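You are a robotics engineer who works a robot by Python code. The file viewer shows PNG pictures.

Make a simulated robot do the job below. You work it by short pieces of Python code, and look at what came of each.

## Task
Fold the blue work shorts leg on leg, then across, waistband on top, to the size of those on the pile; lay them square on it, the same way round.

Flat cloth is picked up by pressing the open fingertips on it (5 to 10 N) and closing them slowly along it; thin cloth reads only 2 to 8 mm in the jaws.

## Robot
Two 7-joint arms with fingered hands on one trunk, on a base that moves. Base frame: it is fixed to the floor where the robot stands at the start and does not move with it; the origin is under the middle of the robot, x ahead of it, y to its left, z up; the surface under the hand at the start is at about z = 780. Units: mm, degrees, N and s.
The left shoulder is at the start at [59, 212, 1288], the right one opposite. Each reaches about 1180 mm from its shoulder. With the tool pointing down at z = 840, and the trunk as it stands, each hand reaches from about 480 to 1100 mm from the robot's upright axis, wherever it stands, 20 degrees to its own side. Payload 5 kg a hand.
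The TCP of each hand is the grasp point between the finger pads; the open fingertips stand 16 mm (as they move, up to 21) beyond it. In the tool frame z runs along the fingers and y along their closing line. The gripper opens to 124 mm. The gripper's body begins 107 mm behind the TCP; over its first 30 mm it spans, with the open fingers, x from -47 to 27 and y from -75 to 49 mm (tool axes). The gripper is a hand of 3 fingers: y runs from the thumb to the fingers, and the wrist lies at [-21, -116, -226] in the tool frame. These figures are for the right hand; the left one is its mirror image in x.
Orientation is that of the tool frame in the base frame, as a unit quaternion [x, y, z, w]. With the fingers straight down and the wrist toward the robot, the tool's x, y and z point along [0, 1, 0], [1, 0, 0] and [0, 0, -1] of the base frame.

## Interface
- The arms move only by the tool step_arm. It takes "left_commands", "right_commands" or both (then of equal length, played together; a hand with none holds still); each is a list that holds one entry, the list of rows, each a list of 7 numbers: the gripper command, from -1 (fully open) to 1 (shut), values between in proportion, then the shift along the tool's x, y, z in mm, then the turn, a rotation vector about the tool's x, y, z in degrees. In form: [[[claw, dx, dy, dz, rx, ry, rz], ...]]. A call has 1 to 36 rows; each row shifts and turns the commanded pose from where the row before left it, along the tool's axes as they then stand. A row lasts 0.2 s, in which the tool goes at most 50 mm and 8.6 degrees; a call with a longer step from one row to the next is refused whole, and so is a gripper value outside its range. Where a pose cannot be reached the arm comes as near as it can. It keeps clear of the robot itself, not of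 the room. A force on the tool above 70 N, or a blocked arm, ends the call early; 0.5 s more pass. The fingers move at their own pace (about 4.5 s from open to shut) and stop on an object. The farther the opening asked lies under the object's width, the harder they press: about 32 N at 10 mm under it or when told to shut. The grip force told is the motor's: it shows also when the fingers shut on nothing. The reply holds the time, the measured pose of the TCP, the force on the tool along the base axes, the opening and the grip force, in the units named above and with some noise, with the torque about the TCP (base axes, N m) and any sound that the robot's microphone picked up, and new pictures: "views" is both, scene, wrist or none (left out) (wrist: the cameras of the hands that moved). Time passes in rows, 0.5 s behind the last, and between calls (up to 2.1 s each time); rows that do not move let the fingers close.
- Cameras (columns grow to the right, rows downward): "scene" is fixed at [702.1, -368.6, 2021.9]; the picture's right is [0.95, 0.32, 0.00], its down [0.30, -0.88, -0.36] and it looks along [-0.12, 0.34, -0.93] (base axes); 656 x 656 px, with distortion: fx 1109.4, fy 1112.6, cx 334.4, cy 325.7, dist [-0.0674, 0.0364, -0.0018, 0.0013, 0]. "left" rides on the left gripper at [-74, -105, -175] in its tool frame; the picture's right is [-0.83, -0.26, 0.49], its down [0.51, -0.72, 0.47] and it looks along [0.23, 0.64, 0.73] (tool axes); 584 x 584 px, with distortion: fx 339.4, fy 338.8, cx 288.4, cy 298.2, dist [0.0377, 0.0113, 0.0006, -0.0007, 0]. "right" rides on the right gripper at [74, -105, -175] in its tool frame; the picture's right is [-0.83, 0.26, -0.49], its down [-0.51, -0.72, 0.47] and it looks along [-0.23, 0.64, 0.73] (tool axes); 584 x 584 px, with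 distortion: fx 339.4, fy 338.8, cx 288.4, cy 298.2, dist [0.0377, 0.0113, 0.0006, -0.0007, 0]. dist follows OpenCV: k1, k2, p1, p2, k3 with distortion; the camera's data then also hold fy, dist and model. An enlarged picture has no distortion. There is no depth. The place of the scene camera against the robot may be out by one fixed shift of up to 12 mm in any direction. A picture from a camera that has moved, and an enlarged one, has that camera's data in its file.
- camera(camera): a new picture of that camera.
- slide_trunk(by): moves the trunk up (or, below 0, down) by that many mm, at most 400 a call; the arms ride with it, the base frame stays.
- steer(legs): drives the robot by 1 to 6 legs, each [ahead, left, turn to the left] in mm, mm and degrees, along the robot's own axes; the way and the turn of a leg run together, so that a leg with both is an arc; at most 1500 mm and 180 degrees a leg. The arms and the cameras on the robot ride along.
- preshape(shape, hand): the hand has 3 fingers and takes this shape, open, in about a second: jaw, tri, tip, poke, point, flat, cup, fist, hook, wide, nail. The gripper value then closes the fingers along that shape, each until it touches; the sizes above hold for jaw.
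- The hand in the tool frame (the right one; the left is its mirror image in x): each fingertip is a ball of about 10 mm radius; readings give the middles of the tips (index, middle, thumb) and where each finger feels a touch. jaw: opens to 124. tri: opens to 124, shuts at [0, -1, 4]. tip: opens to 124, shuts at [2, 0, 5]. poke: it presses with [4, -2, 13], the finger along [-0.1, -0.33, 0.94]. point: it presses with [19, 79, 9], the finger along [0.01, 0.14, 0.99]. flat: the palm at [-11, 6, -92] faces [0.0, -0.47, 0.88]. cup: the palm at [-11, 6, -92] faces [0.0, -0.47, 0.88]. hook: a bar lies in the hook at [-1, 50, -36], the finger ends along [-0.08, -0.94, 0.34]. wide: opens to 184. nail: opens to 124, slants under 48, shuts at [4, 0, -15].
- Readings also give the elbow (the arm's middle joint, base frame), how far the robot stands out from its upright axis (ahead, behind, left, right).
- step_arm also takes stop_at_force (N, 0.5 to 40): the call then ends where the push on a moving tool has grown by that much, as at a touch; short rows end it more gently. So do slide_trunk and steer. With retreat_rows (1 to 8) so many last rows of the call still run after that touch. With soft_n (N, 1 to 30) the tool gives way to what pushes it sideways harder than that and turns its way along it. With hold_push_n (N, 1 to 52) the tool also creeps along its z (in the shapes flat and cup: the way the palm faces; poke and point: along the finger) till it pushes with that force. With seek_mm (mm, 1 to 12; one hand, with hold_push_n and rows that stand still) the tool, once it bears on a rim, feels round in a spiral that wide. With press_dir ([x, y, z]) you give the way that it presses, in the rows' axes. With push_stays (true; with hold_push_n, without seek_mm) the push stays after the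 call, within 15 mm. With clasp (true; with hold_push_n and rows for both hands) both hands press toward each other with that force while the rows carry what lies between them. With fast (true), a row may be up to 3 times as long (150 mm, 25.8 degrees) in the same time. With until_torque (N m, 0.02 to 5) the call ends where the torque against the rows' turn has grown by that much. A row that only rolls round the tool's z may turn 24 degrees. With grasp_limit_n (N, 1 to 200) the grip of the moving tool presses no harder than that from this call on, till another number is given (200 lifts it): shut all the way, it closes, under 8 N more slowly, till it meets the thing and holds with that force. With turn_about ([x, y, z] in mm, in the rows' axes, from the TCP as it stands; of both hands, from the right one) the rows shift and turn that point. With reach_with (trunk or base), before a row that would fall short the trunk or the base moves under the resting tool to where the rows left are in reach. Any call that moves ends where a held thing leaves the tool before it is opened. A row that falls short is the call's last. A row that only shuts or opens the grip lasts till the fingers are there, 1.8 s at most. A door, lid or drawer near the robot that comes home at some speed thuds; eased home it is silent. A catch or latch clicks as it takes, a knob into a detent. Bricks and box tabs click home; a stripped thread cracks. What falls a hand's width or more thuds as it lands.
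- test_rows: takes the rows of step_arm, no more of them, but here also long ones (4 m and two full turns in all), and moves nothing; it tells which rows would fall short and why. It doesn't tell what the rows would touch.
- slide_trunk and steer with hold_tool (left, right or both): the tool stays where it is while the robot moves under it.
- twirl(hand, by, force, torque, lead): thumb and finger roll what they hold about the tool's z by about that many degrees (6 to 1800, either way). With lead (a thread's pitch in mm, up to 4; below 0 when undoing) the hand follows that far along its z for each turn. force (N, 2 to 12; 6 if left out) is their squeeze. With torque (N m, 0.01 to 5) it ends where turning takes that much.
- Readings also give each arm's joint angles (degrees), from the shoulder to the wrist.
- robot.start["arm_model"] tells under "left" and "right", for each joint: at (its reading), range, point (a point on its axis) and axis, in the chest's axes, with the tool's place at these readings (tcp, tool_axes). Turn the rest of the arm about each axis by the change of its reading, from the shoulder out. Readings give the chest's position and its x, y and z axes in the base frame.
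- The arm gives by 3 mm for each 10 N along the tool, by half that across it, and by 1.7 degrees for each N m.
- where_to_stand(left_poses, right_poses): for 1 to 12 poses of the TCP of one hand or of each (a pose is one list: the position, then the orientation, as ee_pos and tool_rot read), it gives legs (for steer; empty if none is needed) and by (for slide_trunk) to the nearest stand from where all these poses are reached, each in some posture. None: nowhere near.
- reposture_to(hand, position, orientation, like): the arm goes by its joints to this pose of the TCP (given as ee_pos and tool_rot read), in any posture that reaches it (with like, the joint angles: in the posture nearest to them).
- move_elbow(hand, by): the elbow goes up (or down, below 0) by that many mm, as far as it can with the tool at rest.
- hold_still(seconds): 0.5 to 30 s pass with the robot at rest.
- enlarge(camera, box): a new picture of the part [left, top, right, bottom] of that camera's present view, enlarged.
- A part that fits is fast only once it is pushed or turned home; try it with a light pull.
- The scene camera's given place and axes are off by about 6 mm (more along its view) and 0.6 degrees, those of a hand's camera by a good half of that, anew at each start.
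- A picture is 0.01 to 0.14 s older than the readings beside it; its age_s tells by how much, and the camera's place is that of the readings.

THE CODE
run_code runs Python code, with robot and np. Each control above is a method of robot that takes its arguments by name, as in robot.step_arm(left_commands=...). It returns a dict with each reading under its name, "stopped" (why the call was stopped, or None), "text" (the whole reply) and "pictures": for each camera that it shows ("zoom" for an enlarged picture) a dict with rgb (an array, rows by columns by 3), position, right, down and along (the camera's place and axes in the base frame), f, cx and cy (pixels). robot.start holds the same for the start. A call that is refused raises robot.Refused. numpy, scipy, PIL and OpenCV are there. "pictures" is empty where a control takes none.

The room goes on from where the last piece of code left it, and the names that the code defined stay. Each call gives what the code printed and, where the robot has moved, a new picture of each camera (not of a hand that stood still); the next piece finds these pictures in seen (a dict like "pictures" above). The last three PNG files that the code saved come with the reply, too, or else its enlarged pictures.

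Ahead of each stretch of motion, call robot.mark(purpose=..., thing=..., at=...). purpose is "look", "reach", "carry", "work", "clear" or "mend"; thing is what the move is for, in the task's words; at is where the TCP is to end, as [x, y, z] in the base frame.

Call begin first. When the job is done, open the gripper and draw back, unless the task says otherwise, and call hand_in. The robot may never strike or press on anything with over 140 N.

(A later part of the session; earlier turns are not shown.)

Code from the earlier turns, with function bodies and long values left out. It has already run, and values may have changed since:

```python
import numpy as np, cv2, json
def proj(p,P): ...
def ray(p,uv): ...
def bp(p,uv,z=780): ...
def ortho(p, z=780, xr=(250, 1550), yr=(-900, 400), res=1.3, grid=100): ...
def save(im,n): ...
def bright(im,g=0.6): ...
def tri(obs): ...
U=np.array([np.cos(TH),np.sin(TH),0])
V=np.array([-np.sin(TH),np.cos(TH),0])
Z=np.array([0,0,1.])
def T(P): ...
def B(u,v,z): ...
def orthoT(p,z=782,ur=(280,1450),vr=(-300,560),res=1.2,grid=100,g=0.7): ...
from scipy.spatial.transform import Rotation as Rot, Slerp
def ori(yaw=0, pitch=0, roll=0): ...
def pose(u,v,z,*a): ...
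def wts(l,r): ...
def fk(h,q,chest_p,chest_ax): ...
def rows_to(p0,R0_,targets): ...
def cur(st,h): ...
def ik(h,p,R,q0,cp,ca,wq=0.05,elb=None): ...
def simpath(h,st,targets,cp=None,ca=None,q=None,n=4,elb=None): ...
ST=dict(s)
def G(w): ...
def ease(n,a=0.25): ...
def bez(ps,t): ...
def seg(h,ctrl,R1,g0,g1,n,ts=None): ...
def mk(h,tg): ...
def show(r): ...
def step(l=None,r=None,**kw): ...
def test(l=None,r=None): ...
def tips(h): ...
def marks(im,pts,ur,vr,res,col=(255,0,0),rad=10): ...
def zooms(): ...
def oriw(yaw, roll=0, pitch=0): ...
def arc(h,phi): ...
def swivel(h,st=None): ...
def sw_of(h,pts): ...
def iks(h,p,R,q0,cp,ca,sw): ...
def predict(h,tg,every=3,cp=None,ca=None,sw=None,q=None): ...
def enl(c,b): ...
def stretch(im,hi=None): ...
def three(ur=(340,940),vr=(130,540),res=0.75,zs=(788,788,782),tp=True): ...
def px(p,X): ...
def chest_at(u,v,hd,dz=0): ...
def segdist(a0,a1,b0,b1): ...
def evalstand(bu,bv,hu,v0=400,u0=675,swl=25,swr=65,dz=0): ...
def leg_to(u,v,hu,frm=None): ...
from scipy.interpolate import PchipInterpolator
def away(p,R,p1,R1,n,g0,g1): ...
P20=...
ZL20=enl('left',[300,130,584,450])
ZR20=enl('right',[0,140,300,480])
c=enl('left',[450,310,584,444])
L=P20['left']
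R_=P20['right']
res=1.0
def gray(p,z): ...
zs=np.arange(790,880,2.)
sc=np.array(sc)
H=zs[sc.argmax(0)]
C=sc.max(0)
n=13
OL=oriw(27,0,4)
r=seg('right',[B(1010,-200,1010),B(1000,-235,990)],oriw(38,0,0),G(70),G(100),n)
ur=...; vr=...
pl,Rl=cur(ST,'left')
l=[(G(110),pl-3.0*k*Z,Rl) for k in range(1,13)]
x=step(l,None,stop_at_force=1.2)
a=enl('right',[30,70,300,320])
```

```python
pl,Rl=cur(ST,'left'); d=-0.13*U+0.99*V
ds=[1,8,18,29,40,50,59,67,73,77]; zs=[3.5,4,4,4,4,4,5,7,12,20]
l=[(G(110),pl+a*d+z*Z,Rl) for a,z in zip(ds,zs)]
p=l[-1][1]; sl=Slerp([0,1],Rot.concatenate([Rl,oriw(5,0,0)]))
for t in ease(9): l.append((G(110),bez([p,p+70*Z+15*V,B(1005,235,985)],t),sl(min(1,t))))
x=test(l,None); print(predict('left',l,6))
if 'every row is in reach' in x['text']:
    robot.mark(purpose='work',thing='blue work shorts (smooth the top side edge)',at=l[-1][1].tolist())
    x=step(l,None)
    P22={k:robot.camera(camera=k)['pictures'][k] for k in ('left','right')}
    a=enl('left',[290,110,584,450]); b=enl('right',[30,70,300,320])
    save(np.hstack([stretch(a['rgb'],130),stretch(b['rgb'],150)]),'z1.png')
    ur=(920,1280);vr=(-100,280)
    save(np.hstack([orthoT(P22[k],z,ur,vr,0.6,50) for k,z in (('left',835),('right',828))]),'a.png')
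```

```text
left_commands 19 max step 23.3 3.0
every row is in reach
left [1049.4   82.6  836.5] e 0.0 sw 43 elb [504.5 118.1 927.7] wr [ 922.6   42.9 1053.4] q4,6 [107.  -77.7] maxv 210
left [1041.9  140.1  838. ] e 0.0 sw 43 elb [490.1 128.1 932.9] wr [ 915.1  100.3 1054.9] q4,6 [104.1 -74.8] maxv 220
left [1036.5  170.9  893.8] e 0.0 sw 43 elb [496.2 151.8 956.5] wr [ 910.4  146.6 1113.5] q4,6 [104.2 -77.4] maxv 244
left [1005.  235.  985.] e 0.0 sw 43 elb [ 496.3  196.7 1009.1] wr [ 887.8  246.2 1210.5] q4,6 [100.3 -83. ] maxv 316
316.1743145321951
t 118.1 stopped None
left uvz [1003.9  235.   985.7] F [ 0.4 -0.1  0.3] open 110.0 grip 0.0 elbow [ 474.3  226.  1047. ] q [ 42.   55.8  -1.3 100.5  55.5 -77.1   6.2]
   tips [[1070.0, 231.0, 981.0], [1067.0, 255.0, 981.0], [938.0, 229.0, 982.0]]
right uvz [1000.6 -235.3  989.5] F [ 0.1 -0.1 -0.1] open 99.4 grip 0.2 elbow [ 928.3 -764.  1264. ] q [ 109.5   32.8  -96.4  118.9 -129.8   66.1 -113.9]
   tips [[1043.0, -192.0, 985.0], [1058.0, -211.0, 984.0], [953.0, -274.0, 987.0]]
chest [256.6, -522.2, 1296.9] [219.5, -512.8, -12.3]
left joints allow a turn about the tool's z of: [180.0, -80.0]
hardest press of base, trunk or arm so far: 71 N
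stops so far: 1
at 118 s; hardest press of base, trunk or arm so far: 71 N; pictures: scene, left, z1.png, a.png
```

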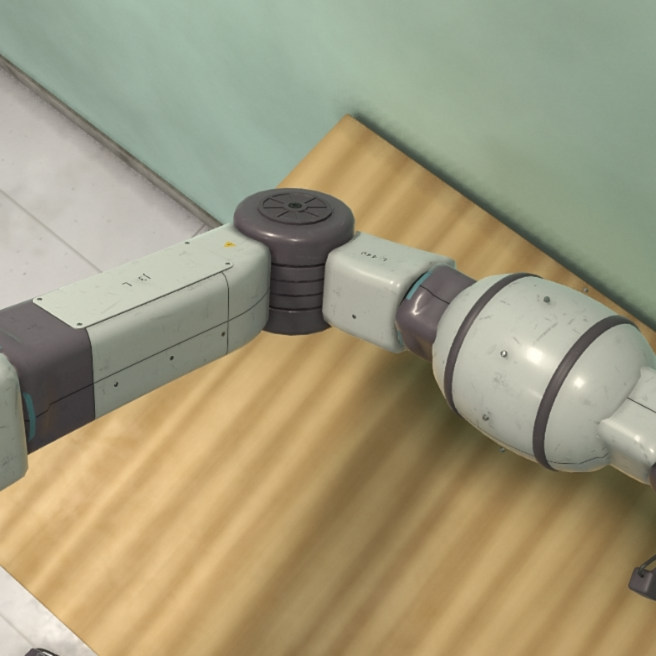

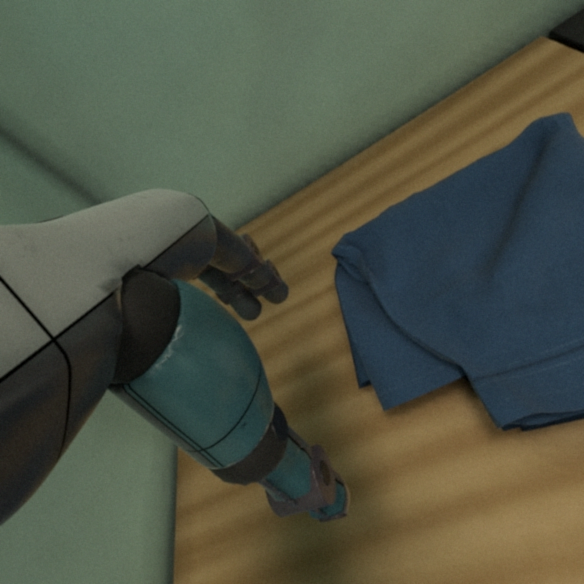

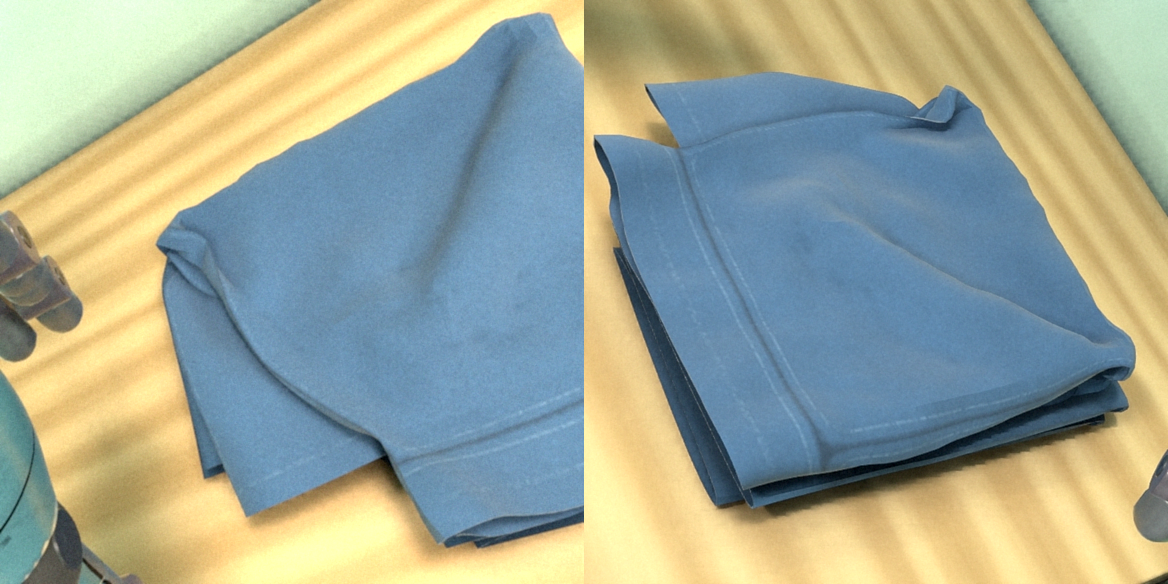

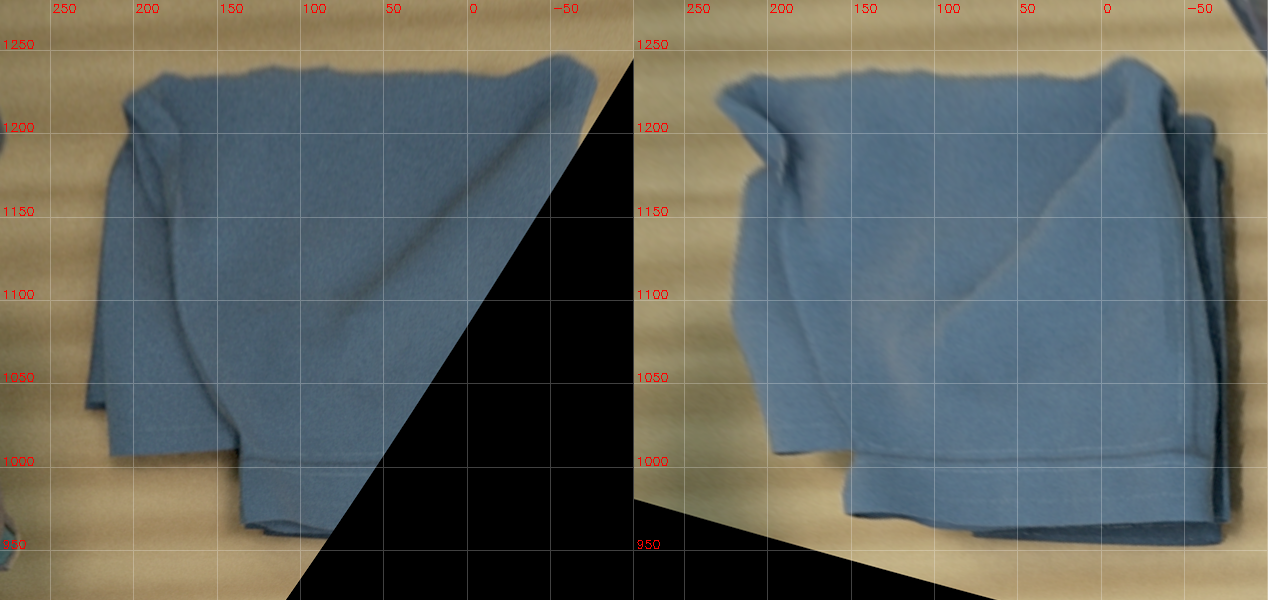

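```python
n=11
l=seg('left',[B(900,280,960),B(820,305,870)],oriw(0,0,28),G(110),-1,n)
r=seg('right',[B(930,-250,1000)],oriw(38,0,5),G(100),-1,n)
m=predict('left',l,5); x=test(l,r)
if 'every row is in reach' in x['text'] and m<470:
    robot.mark(purpose='clear',thing='blue work shorts on the pile',at=l[-1][1].tolist())
    x=step(l,r)
    Lc=robot.camera(camera='left')['pictures']['left']
    uv,_=proj(Lc,[B(u,v,z) for u in (960,1230) for v in (-60,240) for z in (780,865)]); print(uv.min(0),uv.max(0))
    lo=np.clip(uv.min(0)-10,0,584).astype(int); hi=np.clip(uv.max(0)+10,0,584).astype(int)
    a=enl('left',[int(lo[0]),int(lo[1]),int(hi[0]),int(hi[1])])
    c=proj(Lc,[B(1020,185,820)])[0][0].astype(int)
    b=enl('left',[int(c[0]-60),int(c[1]-60),int(min(584,c[0]+60)),int(c[1]+60)])
    save(stretch(a['rgb'],120),'z1.png'); save(stretch(b['rgb'],100),'z2.png')
```

```text
left [996.3 238.2 983.7] e 0.0 sw 52 elb [ 463.2  225.4 1043.5] wr [ 874.4  249.8 1206.7] q4,6 [101.5 -76. ] maxv 320
left [895.9 278.8 937.3] e 0.0 sw 52 elb [315.5 180.2 991.8] wr [ 722.9  294.5 1123.2] q4,6 [109.  -58.1] maxv 364
left [820. 305. 870.] e 0.0 sw 52 elb [232.6 106.2 951.8] wr [ 611.9  326.3 1014.7] q4,6 [105.9 -44.8] maxv 396
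left_commands 11 max step 26.3 3.1
right_commands 11 max step 8.0 0.5
every row is in reach
t 120.8 stopped None
left uvz [819.6 305.6 869.6] F [ 0.1 -0.3  0.2] open 118.8 grip 0.1 elbow [238.5  99.2 943. ] q [ -2.4  37.   39.2 105.8  81.  -46.4 -39.6]
   tips [[885.0, 296.0, 899.0], [885.0, 321.0, 899.0], [757.0, 306.0, 834.0]]
right uvz [ 930.2 -250.1 1000.2] F [ 0.1 -0.3 -0.3] open 118.4 grip 0.1 elbow [ 919.9 -783.4 1252.1] q [ 107.9   35.3  -96.2  131.4 -139.    71.9 -104.6]
   tips [[978.0, -202.0, 1000.0], [997.0, -218.0, 1001.0], [873.0, -296.0, 993.0]]
chest [256.7, -522.2, 1296.8] [219.5, -512.7, -12.3]
left joints allow a turn about the tool's z of: [170.0, -300.0]
right joints allow a turn about the tool's z of: [300.0, -50.0]
hardest press of base, trunk or arm so far: 71 N
stops so far: 1
[320.2   7.4] [743.  316.9]
at 121 s; hardest press of base, trunk or arm so far: 71 N; pictures: scene, right, left, z1.png, z2.png
```

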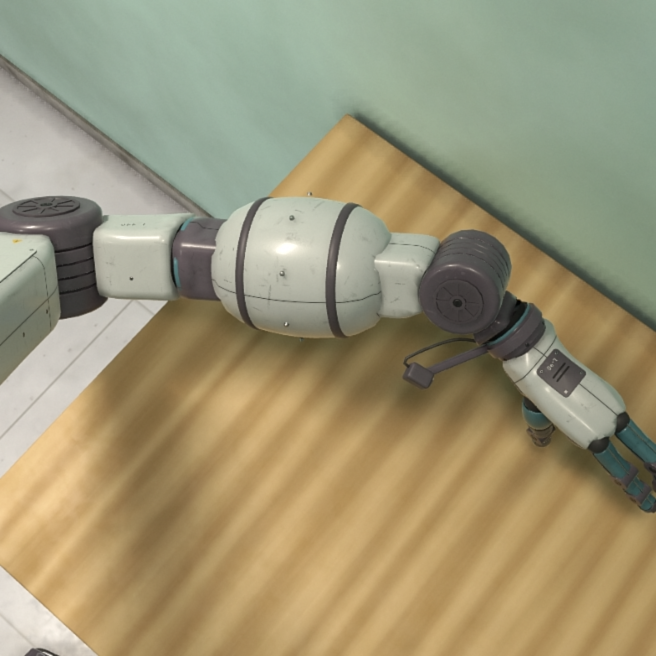

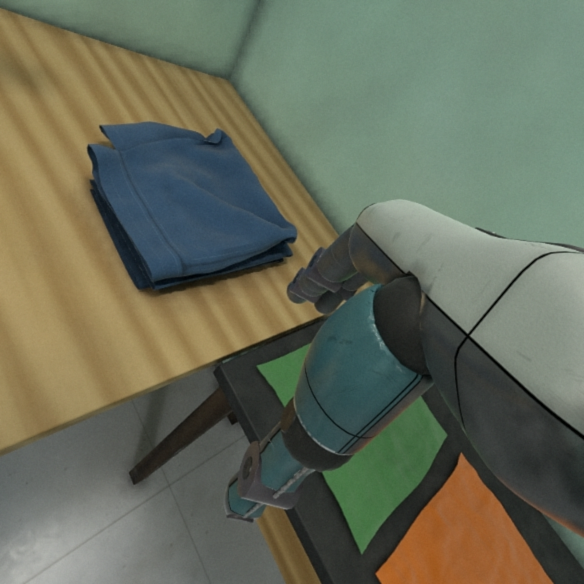

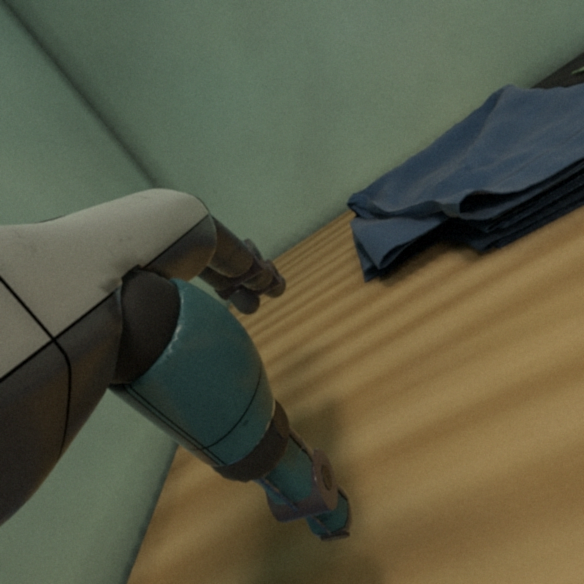

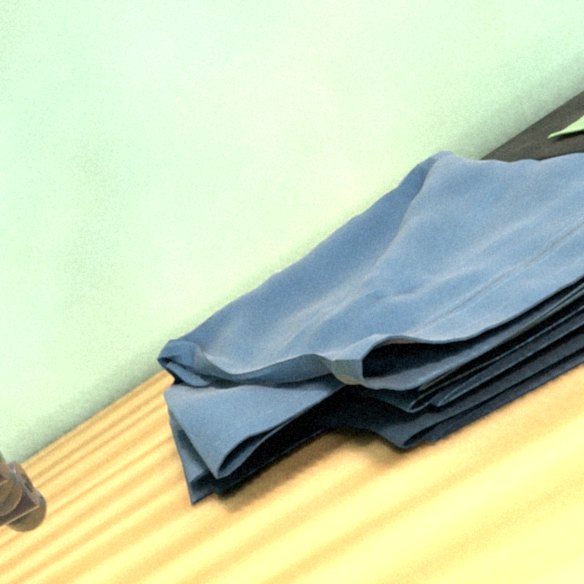

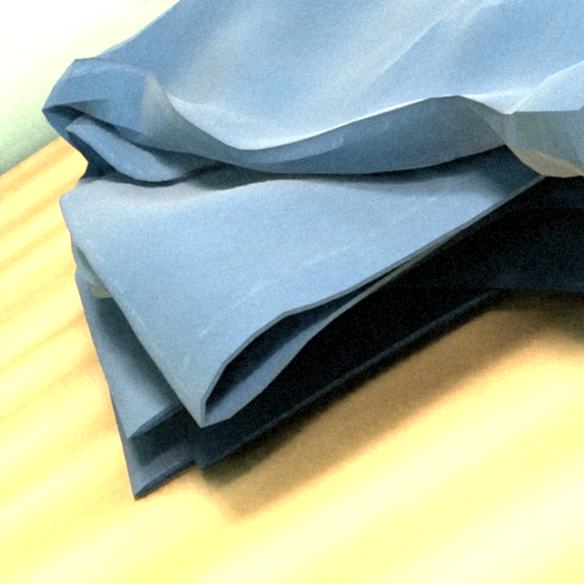

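```python
P23={k:robot.camera(camera=k)['pictures'][k] for k in ('left','right')}
def avg(c,b,n=6):
    zs=[enl(c,b) for _ in range(n)]; z=dict(zs[0]); z['rgbf']=np.mean([q['rgb'].astype(float) for q in zs],0); return z
def gam(z,hi,g=0.5): return (255*np.clip(z['rgbf']/hi,0,1)**g).astype(np.uint8)
A1=avg('left',[340,195,440,295]); A2=avg('left',[410,170,510,270])
save(np.hstack([gam(A1,100),gam(A2,100)]),'z1.png')
A3=avg('right',[205,205,305,305]); A4=avg('right',[125,215,225,315])
save(np.hstack([gam(A4,130),gam(A3,130)]),'z2.png')
A5=avg('right',[85,100,235,200]); save(gam(A5,140,0.8),'z3.png')
print(T(P23['left']['position']),T(P23['right']['position']))
```

```text
[644.8 232.  973.1] [ 790.6 -265.1 1164.7]
at 121 s; hardest press of base, trunk or arm so far: 71 N; pictures: z1.png, z2.png, z3.png
```

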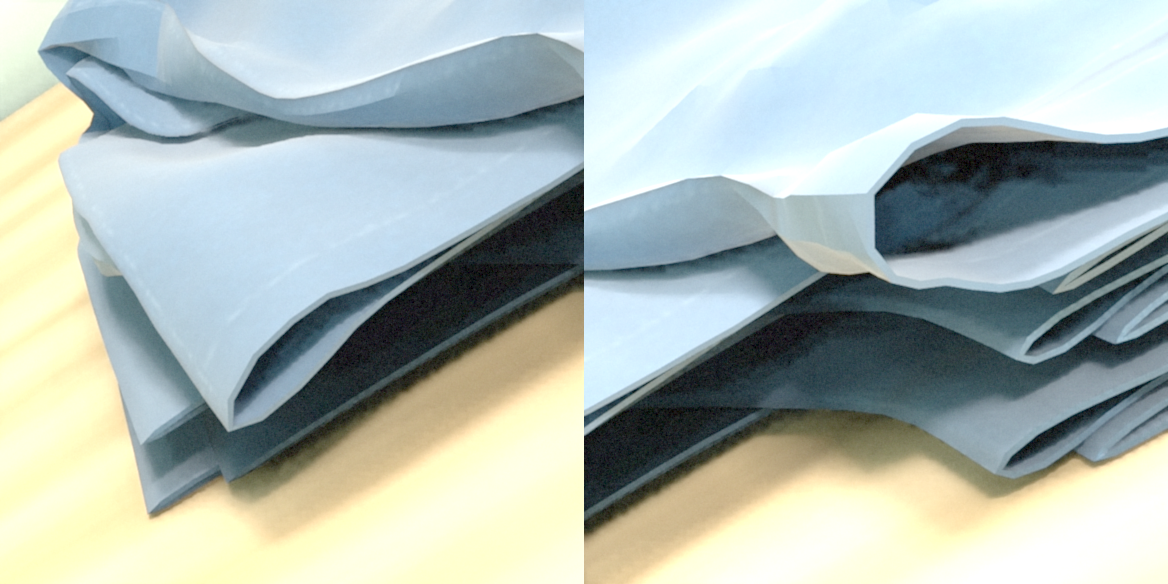

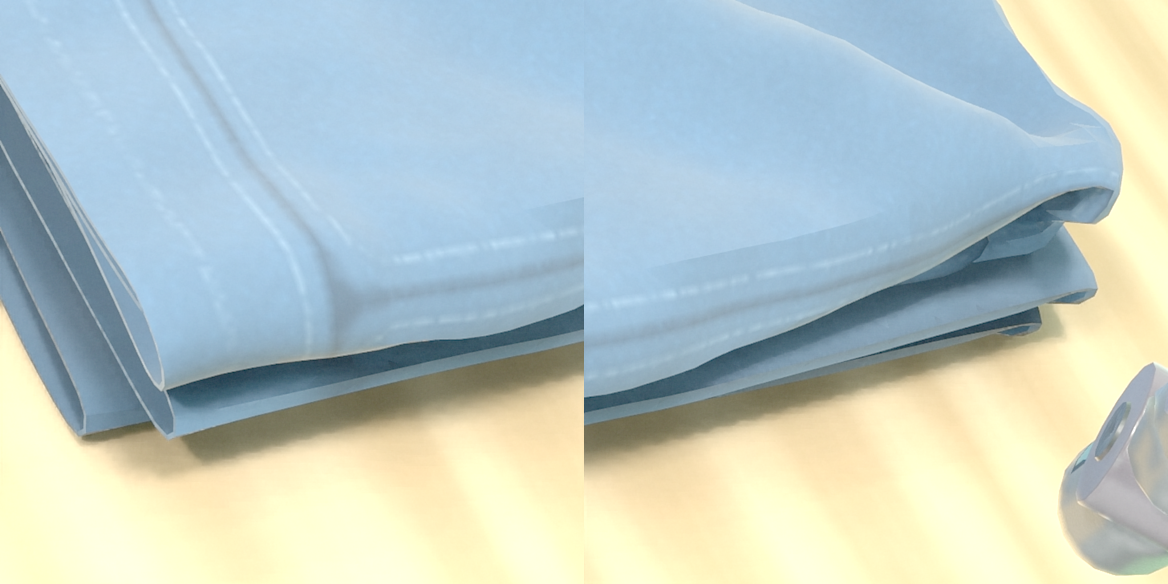

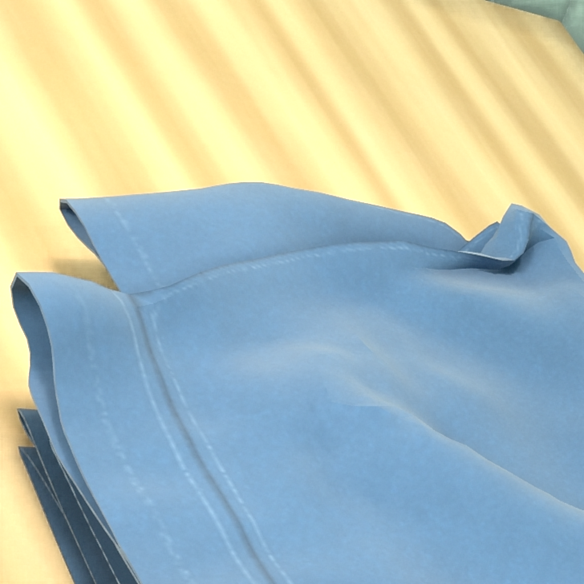

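```python
def onv(p,uv,v):
    d=ray(p,[uv])[0]; o=np.array(p['position']); return T(o+d*(v-o@V)/(d@V))
print('my fold end',[onv(A3,q,-42) for q in [(538,170),(520,120),(520,215)]])
print('pile far right',[onv(A3,q,-55) for q in [(513,290),(500,302)]],onv(A3,(480,228),-10))
print('tuck',[onv(A1,(100,272),v) for v in (210,215,220)], T(bp(A1,[[100,272]],812)))
PL,PR=oriw(1,0,-4),oriw(10,0,-4)
hl=B(1198,168,895); hr=B(1203,-10,890)
seqL=[(0,B(950,260,960),oriw(1,0,10)),(0,hl,PL),(1,B(1198,168,842),PL),(1,B(1100,168,965),oriw(1,0,5)),(1,B(980,168,1095),oriw(1,0,16)),(1,B(900,168,1095),oriw(1,0,20)),(1,B(845,168,1062),oriw(1,0,20)),(1,B(925,168,992),oriw(1,0,15)),(1,B(1030,168,985),oriw(1,0,8)),(1,B(1205,168,842),oriw(1,0,-14))]
seqR=[(0,B(1050,-130,980),oriw(25,0,0)),(0,hr,PR)]+[(g,p+5*U-178*V-4*Z,Rot.from_rotvec(np.radians(9)*Z)*R) for g,p,R in seqL[2:]]
x=test(seqL,seqR); print(x['text'])
predict('left',seqL,1,sw=45); predict('right',seqR,1,sw=90)
```

```text
my fold end [array([1221.5,  -42. ,  844.4]), array([1194.9,  -42. ,  868.6]), array([1230.7,  -42. ,  822.7])]
pile far right [array([1233.3,  -55. ,  802.4]), array([1231.8,  -55. ,  796.8])] [1277.   -10.   769.6]
tuck [array([1689.1,  210. ,  621.8]), array([1451.5,  215. ,  701.7]), array([1214. ,  220. ,  781.6])] [[1123.7  221.9  812. ]]
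left_commands 10 max step 272.4 22.0
right_commands 10 max step 226.0 22.0
every row is in reach
every row is in reach
left fingertips at the last pose, as now bent (base frame): [[1247.0, -307.0, 820.0], [1255.0, -283.0, 819.0], [1120.0, -251.0, 857.0]]
right fingertips at the last pose, as now bent (base frame): [[1192.0, -447.0, 818.0], [1191.0, -472.0, 817.0], [1057.0, -429.0, 855.0]]
left [950. 260. 960.] e 0.0 sw 45 elb [402.6 185.  982. ] wr [ 796.5  278.7 1162. ] q4,6 [105.6 -70.4] maxv 349
left [1198.  168.  895.] e 0.0 sw 45 elb [ 665.7  141.2 1042.7] wr [1097.9  187.6 1128. ] q4,6 [ 69.8 -71.4] maxv 258
left [1198.  168.  842.] e 0.0 sw 45 elb [ 661.5  130.2 1024.9] wr [1097.9  187.6 1075. ] q4,6 [ 66.7 -66.9] maxv 258
left [1100.  168.  965.] e 0.0 sw 45 elb [ 555.2  180.2 1010.7] wr [ 964.7  187.  1179.6] q4,6 [ 95.2 -73.5] maxv 272
left [ 980.  168. 1095.] e 0.0 sw 45 elb [ 448.3  212.1 1020.1] wr [ 806.2  186.3 1279.9] q4,6 [117.4 -75.7] maxv 304
left [ 900.  168. 1095.] e 0.0 sw 45 elb [361.7 194.8 998.5] wr [ 713.7  186.1 1267.3] q4,6 [126.8 -72.7] maxv 287
left [ 845.  168. 1062.] e 0.0 sw 45 elb [300.5 161.2 974.9] wr [ 658.7  186.1 1234.3] q4,6 [131.1 -71.1] maxv 256
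left [925. 168. 992.] e 0.0 sw 45 elb [368.3 166.2 963.7] wr [ 754.4  186.4 1179.9] q4,6 [121.2 -70. ] maxv 258
left [1030.  168.  985.] e 0.0 sw 45 elb [487.4 187.3 994.1] wr [ 883.6  186.8 1192.2] q4,6 [106.8 -74.6] maxv 279
left [1205.  168.  842.] e 0.0 sw 45 elb [ 711.4  112.7 1058.6] wr [1146.8  188.3 1088.8] q4,6 [ 55.7 -74.4] maxv 258
right [1050. -130.  980.] e 0.0 sw 90 elb [ 953.6 -639.7 1243.7] wr [ 954.1 -198.3 1205.4] q4,6 [102.9  74.2] maxv -79
right [1203.  -10.  890.] e 0.0 sw 90 elb [ 921.4 -442.1 1202.2] wr [1108.4  -48.4 1123. ] q4,6 [53.  65.3] maxv 67
right [1203.  -10.  838.] e 0.0 sw 90 elb [ 911.1 -431.1 1175.2] wr [1108.4  -48.4 1071. ] q4,6 [48.9 61.6] maxv 67
right [1105.  -10.  961.] e 0.0 sw 90 elb [ 940.8 -492.9 1228.9] wr [ 975.7  -54.5 1175.5] q4,6 [80.5 78.6] maxv 62
right [ 985.  -10. 1091.] e 0.0 sw 90 elb [ 943.  -486.2 1281.9] wr [ 817.9  -61.2 1275.8] q4,6 [101.4  98.4] maxv 57
right [ 905.  -10. 1091.] e 0.0 sw 90 elb [ 933.8 -454.3 1275. ] wr [ 725.6  -63.4 1263.3] q4,6 [109.  108.1] maxv 55
right [ 850.  -10. 1058.] e 0.0 sw 90 elb [ 922.9 -426.6 1256.7] wr [ 670.6  -63.4 1230.3] q4,6 [111.9 112.5] maxv 55
right [930. -10. 988.] e 0.0 sw 90 elb [ 933.9 -467.4 1227.6] wr [ 766.1  -60.6 1175.8] q4,6 [104.   99.5] maxv 57
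right [1035.  -10.  981.] e 0.0 sw 90 elb [ 941.9 -494.5 1235.1] wr [ 894.9  -56.4 1188.1] q4,6 [91.4 86.6] maxv 61
right [1210.  -10.  838.] e 0.0 sw 90 elb [ 889.7 -380.8 1182.7] wr [1156.7  -41.1 1084.8] q4,6 [32.  62.5] maxv 73
at 121 s; hardest press of base, trunk or arm so far: 71 N; pictures: scene
```

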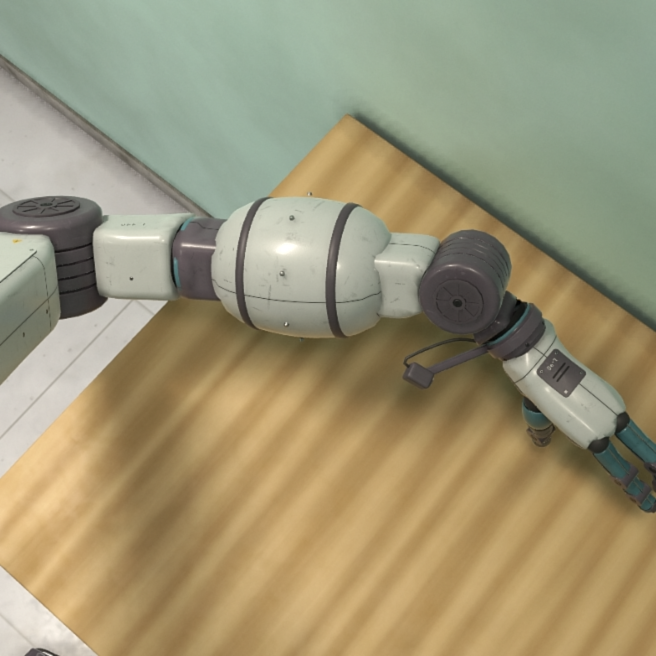

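```python
W2=58
PL,PR=oriw(1,0,0),oriw(10,0,0)
n=16
l=seg('left',[B(900,270,990),B(1196,163,1000),B(1196,163,886)],PL,-1,G(W2),n)
r=seg('right',[B(1050,-150,1010),B(1203,-12,990),B(1203,-12,884)],PR,-1,G(W2),n)
x=test(l,r)
if 'every row is in reach' in x['text']:
    robot.mark(purpose='mend',thing='blue work shorts (fold edge, to free the tucked hem)',at=r[-1][1].tolist())
    x=step(l,r)
    P24={k:robot.camera(camera=k)['pictures'][k] for k in ('left','right')}
    ur=(1060,1290);vr=(-90,250); tp=list(tips('left'))+list(tips('right'))
    save(np.hstack([marks(orthoT(P24[k],z,ur,vr,0.5,50),tp,ur,vr,0.5) for k,z in (('left',850),('right',846))]),'a.png')
else: print(x['text'])
```

```text
left_commands 16 max step 42.2 2.1
right_commands 16 max step 37.8 2.2
every row is in reach
t 124.4 stopped None
left uvz [1196.9  163.6  885.1] F [ 0.  -0.1 -0.2] open 56.1 grip 0.0 elbow [ 652.5  128.4 1016. ] q [ 63.6  36.  -19.2  72.8  43.  -69.3  -3. ]
   tips [[1233.0, 156.0, 880.0], [1235.0, 180.0, 879.0], [1161.0, 162.0, 883.0]]
right uvz [1203.1  -11.3  884.5] F [ 0.1 -0.1  0.1] open 59.6 grip 0.8 elbow [ 923.6 -453.1 1194. ] q [ 101.2   -5.2  -96.2   56.5 -132.2   64.8 -107. ]
   tips [[1240.0, 3.0, 880.0], [1244.0, -19.0, 879.0], [1162.0, -18.0, 881.0]]
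chest [256.6, -522.2, 1297.4] [219.5, -512.7, -12.3]
left joints allow a turn about the tool's z of: [70.0, -40.0]
right joints allow a turn about the tool's z of: [40.0, -40.0]
hardest press of base, trunk or arm so far: 71 N
stops so far: 1
at 124 s; hardest press of base, trunk or arm so far: 71 N; pictures: scene, right, left, a.png
```

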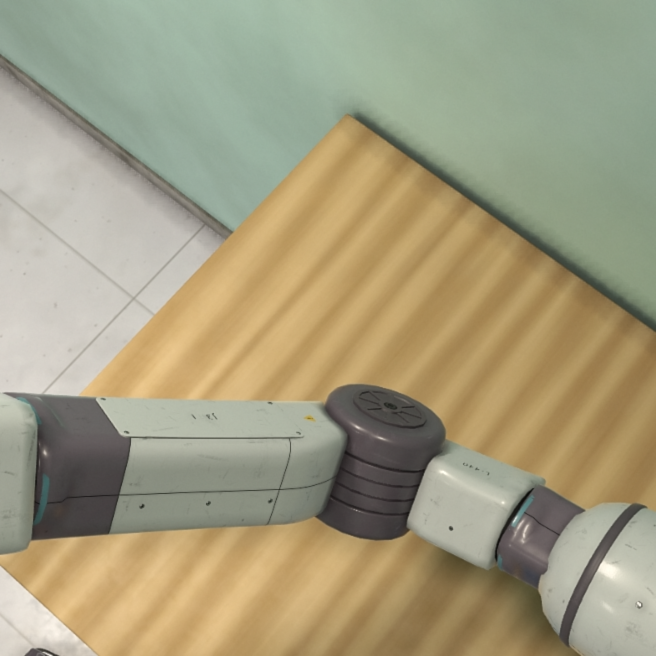

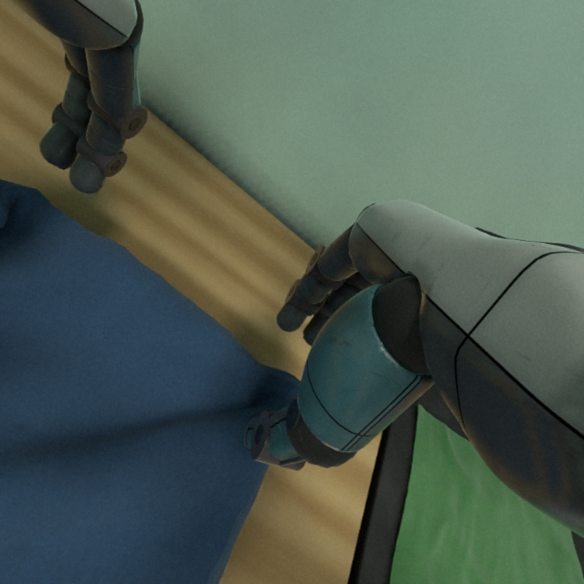

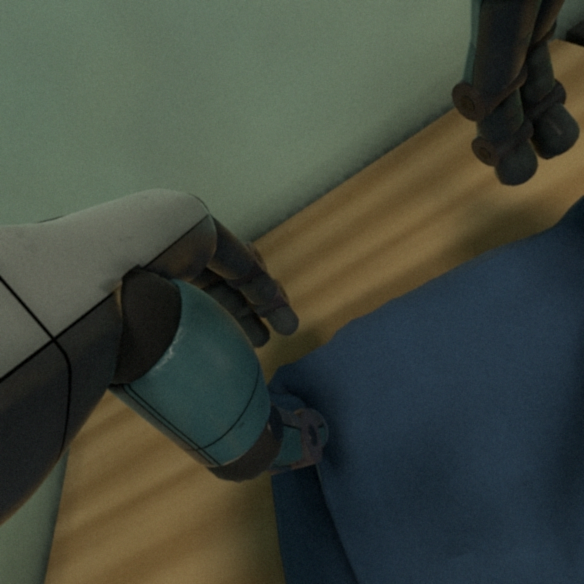

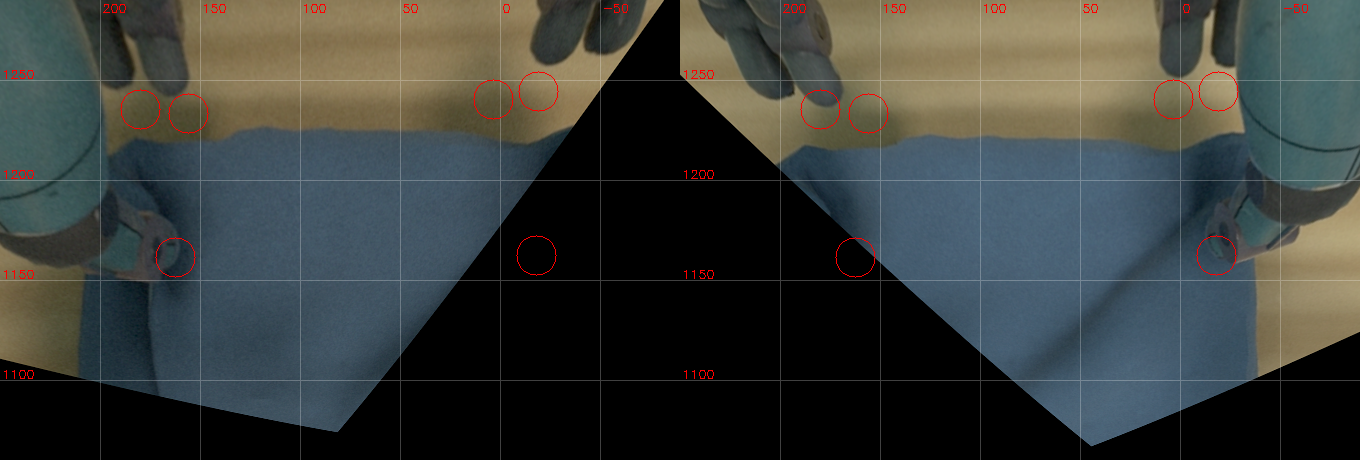

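```python
PL,PR=oriw(-6,0,0),oriw(10,0,0)
l=seg('left',[B(1198,157,870),B(1198,157,846)],PL,G(W2),G(W2),6); r=seg('right',[B(1201,-3,868),B(1201,-3,842)],PR,G(W2),G(W2),6)
x=test(l,r)
if 'every row is in reach' in x['text']:
    robot.mark(purpose='mend',thing='blue work shorts (take the fold edge)',at=B(1185,-5,832).tolist())
    x=step(l,r,stop_at_force=6)
    x=step([(G(W2),)+cur(ST,'left')]*8,[(G(W2),)+cur(ST,'right')]*8,hold_push_n=5)
    zooms()
```

```text
left_commands 6 max step 9.0 1.4
right_commands 6 max step 9.7 0.0
every row is in reach
t 126.7 stopped None
left uvz [1198.1  156.3  846. ] F [ 0.1 -0.2  0.3] open 57.2 grip 0.0 elbow [ 651.8  121.4 1006.9] q [ 62.5  35.1 -19.4  68.8  48.3 -65.5 -13.1]
   tips [[1236.0, 144.0, 841.0], [1238.0, 168.0, 841.0], [1158.0, 160.0, 842.0]]
right uvz [1201.8   -3.5  842.6] F [ 0.  -0.1 -0.1] open 57.2 grip 0.0 elbow [ 912.6 -438.  1172.1] q [  98.5   -7.2  -97.9   52.5 -134.1   61.6 -106. ]
   tips [[1238.0, 11.0, 838.0], [1241.0, -12.0, 838.0], [1162.0, -10.0, 839.0]]
chest [256.5, -522.3, 1297.4] [219.5, -512.7, -12.3]
left joints allow a turn about the tool's z of: [60.0, -40.0]
right joints allow a turn about the tool's z of: [40.0, -40.0]
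hardest press of base, trunk or arm so far: 71 N
stops so far: 1
t 128.6 stopped None
left uvz [1197.7  156.3  831.5] F [0.  0.2 1.6] open 57.2 grip 0.0 elbow [ 650.8  118.2 1003. ] q [ 62.   34.6 -19.5  67.7  48.2 -64.3 -13.7]
   tips [[1235.0, 144.0, 827.0], [1238.0, 168.0, 826.0], [1158.0, 160.0, 828.0]]
right uvz [1201.1   -3.6  829. ] F [ 0.  -0.1  1.2] open 57.6 grip 0.0 elbow [ 909.1 -434.9 1164.9] q [  97.6   -7.7  -98.4   51.3 -134.5   60.6 -106. ]
   tips [[1238.0, 11.0, 824.0], [1241.0, -12.0, 824.0], [1162.0, -11.0, 826.0]]
chest [255.9, -522.5, 1297.6] [219.5, -512.7, -12.3]
left_mean force: [0.17, 0.04, 0.51]
right_mean force: [0.1, -0.08, 0.52]
left joints allow a turn about the tool's z of: [60.0, -40.0]
right joints allow a turn about the tool's z of: [40.0, -40.0]
hardest press of base, trunk or arm so far: 71 N
stops so far: 1
at 129 s; hardest press of base, trunk or arm so far: 71 N; pictures: scene, right, left, z.png
```

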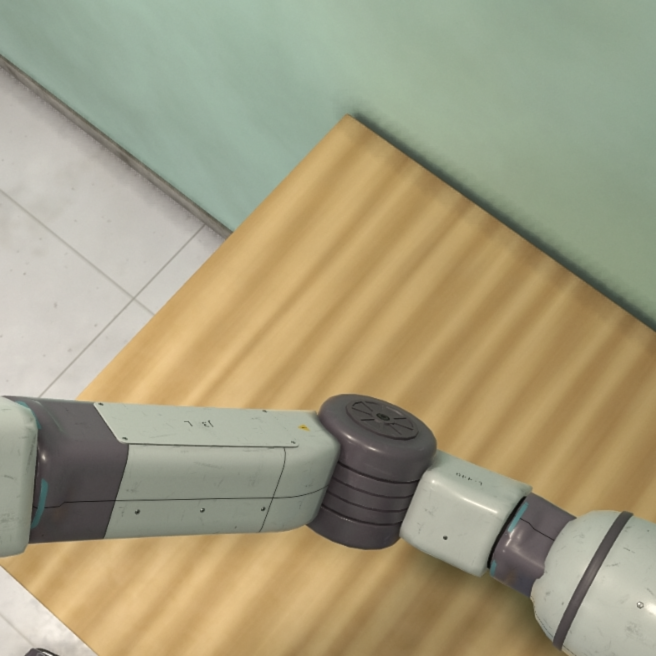

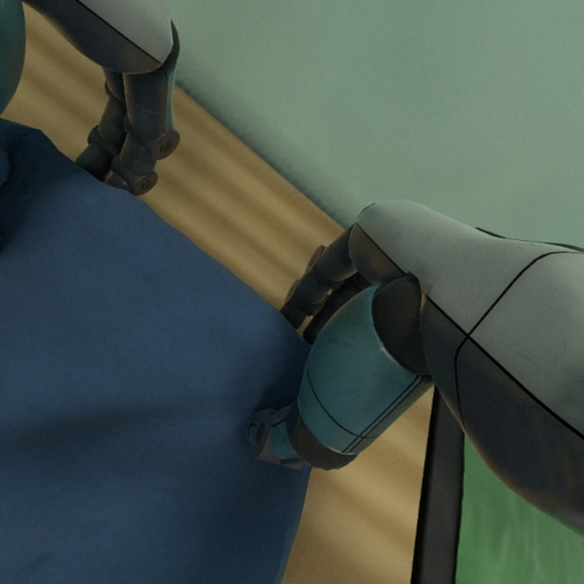

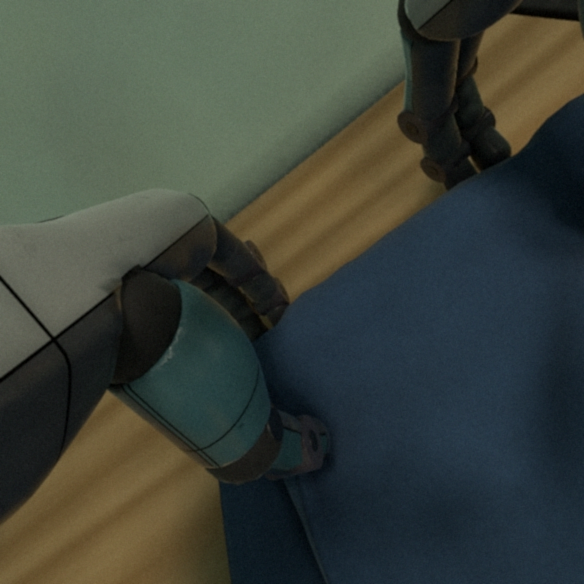

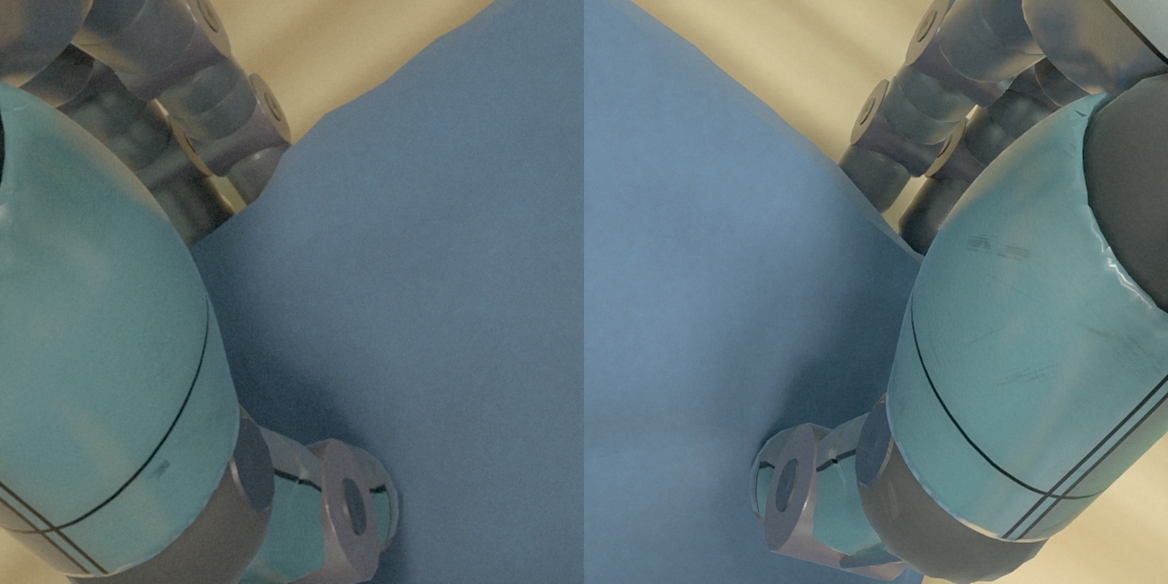

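```python
pl,Rl=cur(ST,'left'); pr,Rr=cur(ST,'right')
ws=[53,48,43,38,33,28,23,18,0,0,0,0]; sh=[2,4,6,8,10,12,14,16,18,19,19,19]; up=[0.5,1,1.5,2,2,2,2,2,2,2,2,2]
l=[(G(w),pl+Rl.apply([0,-d,0])+z*Z,Rl) for w,d,z in zip(ws,sh,up)]; r=[(G(w),pr+Rr.apply([0,-d,0])+z*Z,Rr) for w,d,z in zip(ws,sh,up)]
x=step(l,r,hold_push_n=3); zooms()
```

```text
t 131.5 stopped None
left uvz [1179.   157.6  830.2] F [ 2.  -1.5  3.2] open 2.9 grip 31.9 elbow [630.7 126.4 996.1] q [ 59.3  36.2 -18.5  71.4  48.7 -64.6 -12.6]
   tips [[1188.0, 149.0, 825.0], [1189.0, 173.0, 825.0], [1162.0, 159.0, 826.0]]
right uvz [1183.2   -6.3  826.2] F [0.9 1.2 1.9] open 11.2 grip 32.1 elbow [ 913.5 -446.4 1164. ] q [  97.6   -6.2  -99.    55.9 -135.8   62.2 -102.9]
   tips [[1196.0, 6.0, 821.0], [1200.0, -19.0, 822.0], [1173.0, -5.0, 824.0]]
chest [255.9, -522.6, 1297.5] [219.5, -512.7, -12.3]
left_mean force: [1.29, -2.21, 3.01]
right_mean force: [1.53, 1.5, 1.94]
left joints allow a turn about the tool's z of: [70.0, -50.0]
right joints allow a turn about the tool's z of: [40.0, -50.0]
hardest press of base, trunk or arm so far: 71 N
stops so far: 1
at 132 s; hardest press of base, trunk or arm so far: 71 N; pictures: scene, right, left, z.png
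```

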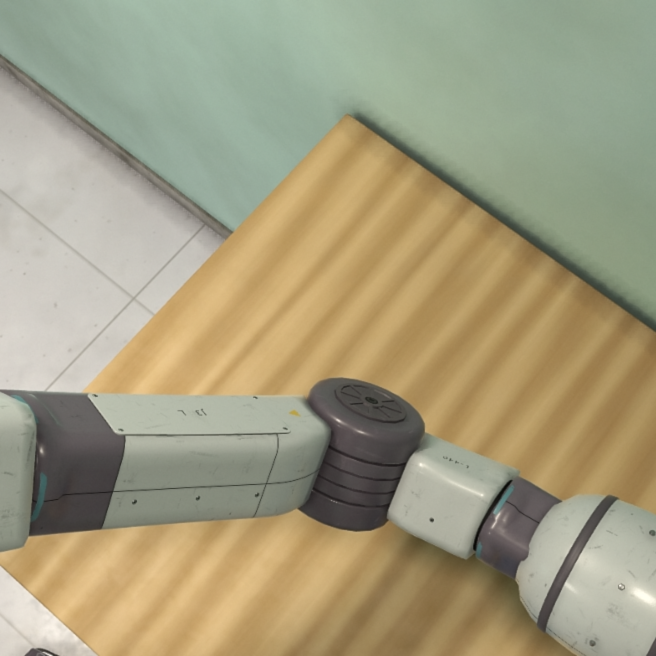

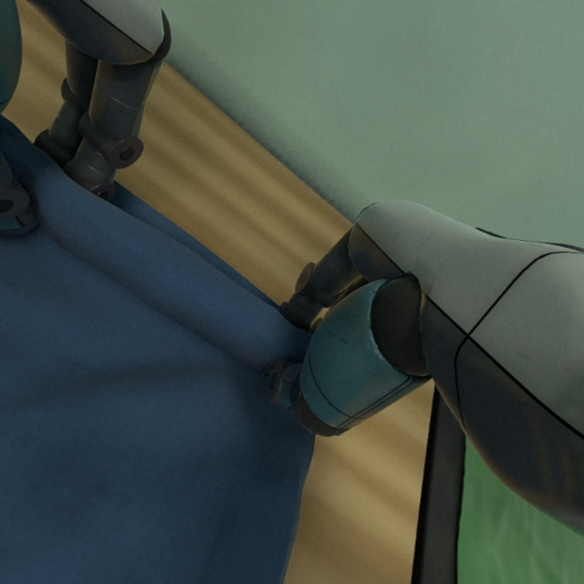

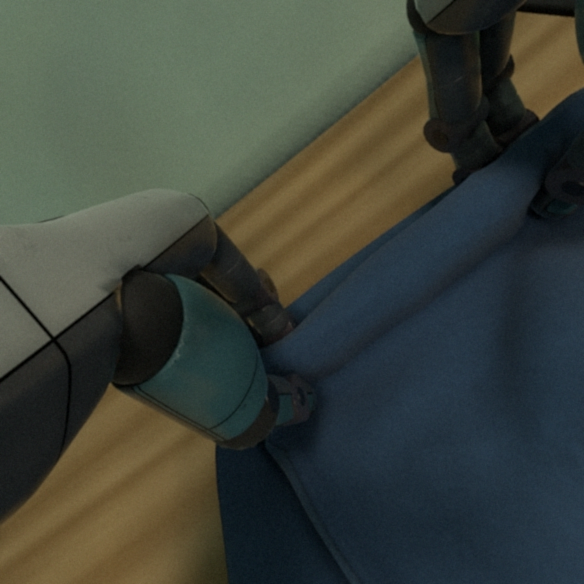

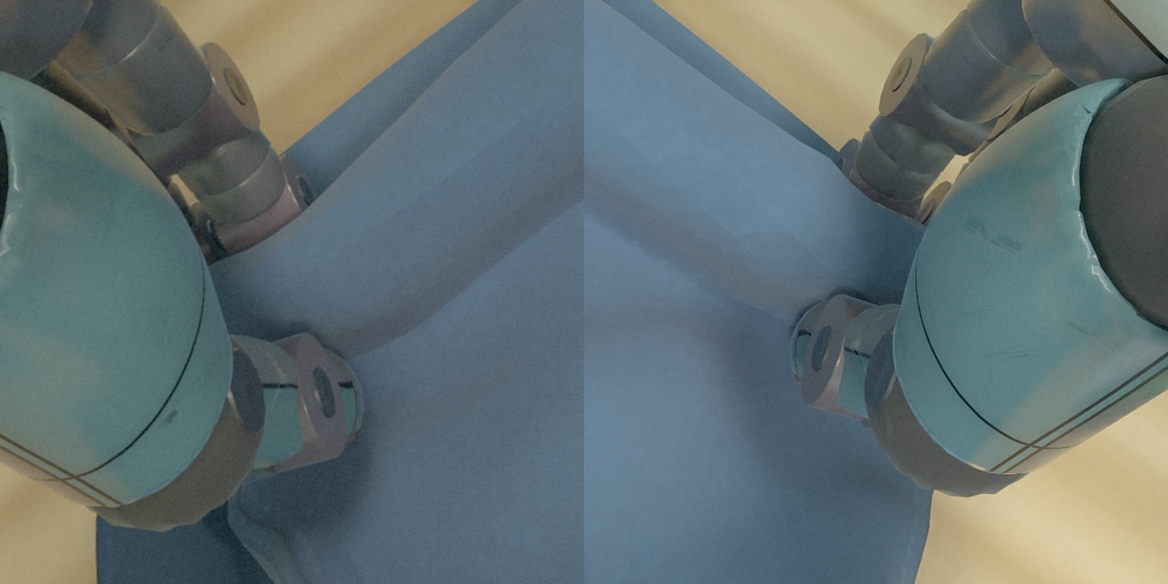

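```python
def drape(way,n,pit0,pit1,vr=None,dv=162,du=-4,dz=4,ea=0.2):
    a=T(ST['right_ee_pos']); way=np.array([[a[0],a[2]]]+list(way),float)
    sd=np.r_[0,np.cumsum(np.linalg.norm(np.diff(way,axis=0),axis=1))]; f=PchipInterpolator(sd/sd[-1],way)
    vr=a[1] if vr is None else vr; l=[];r=[]
    for t in ease(n,ea):
        u_,z_=f(t); pit=pit0+(pit1-pit0)*t; v_=a[1]+(vr-a[1])*t
        r.append((1,B(u_,v_,z_),Rot.from_rotvec(np.radians(-pit)*V)*oriw(10,0,0))); l.append((1,B(u_+du,v_+dv,z_+dz),Rot.from_rotvec(np.radians(-pit)*V)*oriw(-6,0,0)))
    return l,r
print((Rot.from_rotvec(np.radians(-15)*V)*oriw(0)).apply([0,0,1])@U)
l,r=drape([[1172,860],[1115,935],[1040,1020],[975,1075]],14,0,15)
x=test(l,r)
if 'every row is in reach' in x['text']:
    robot.mark(purpose='mend',thing='blue work shorts (lift to free the tucked hem)',at=r[-1][1].tolist())
    x=step(l,r)
else: print(x['text'])
```

```text
0.2588190451025208
left_commands 14 max step 27.9 1.2
right_commands 14 max step 27.9 1.2
every row is in reach
t 137.1 stopped None
left uvz [ 971.7  154.7 1077.8] F [ 0.3 -0.4 -1.4] open 0.0 grip 32.5 elbow [ 428.2  226.5 1039.9] q [ 32.2  56.5  11.6 117.6  60.9 -71.8   4. ]
   tips [[981.0, 146.0, 1074.0], [983.0, 170.0, 1075.0], [958.0, 156.0, 1070.0]]
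right uvz [ 974.8   -6.  1074.4] F [ 0.9  0.  -1.2] open 5.5 grip 32.0 elbow [ 938.8 -469.8 1291. ] q [ 113.1   -2.9  -93.3   99.9 -140.4   98.7  -82.1]
   tips [[984.0, 12.0, 1072.0], [991.0, -18.0, 1074.0], [966.0, -5.0, 1070.0]]
chest [257.1, -522.1, 1295.8] [219.5, -512.7, -12.3]
left joints allow a turn about the tool's z of: [190.0, -50.0]
right joints allow a turn about the tool's z of: [50.0, -80.0]
hardest press of base, trunk or arm so far: 71 N
stops so far: 1
at 137 s; hardest press of base, trunk or arm so far: 71 N; pictures: scene, right, left
```

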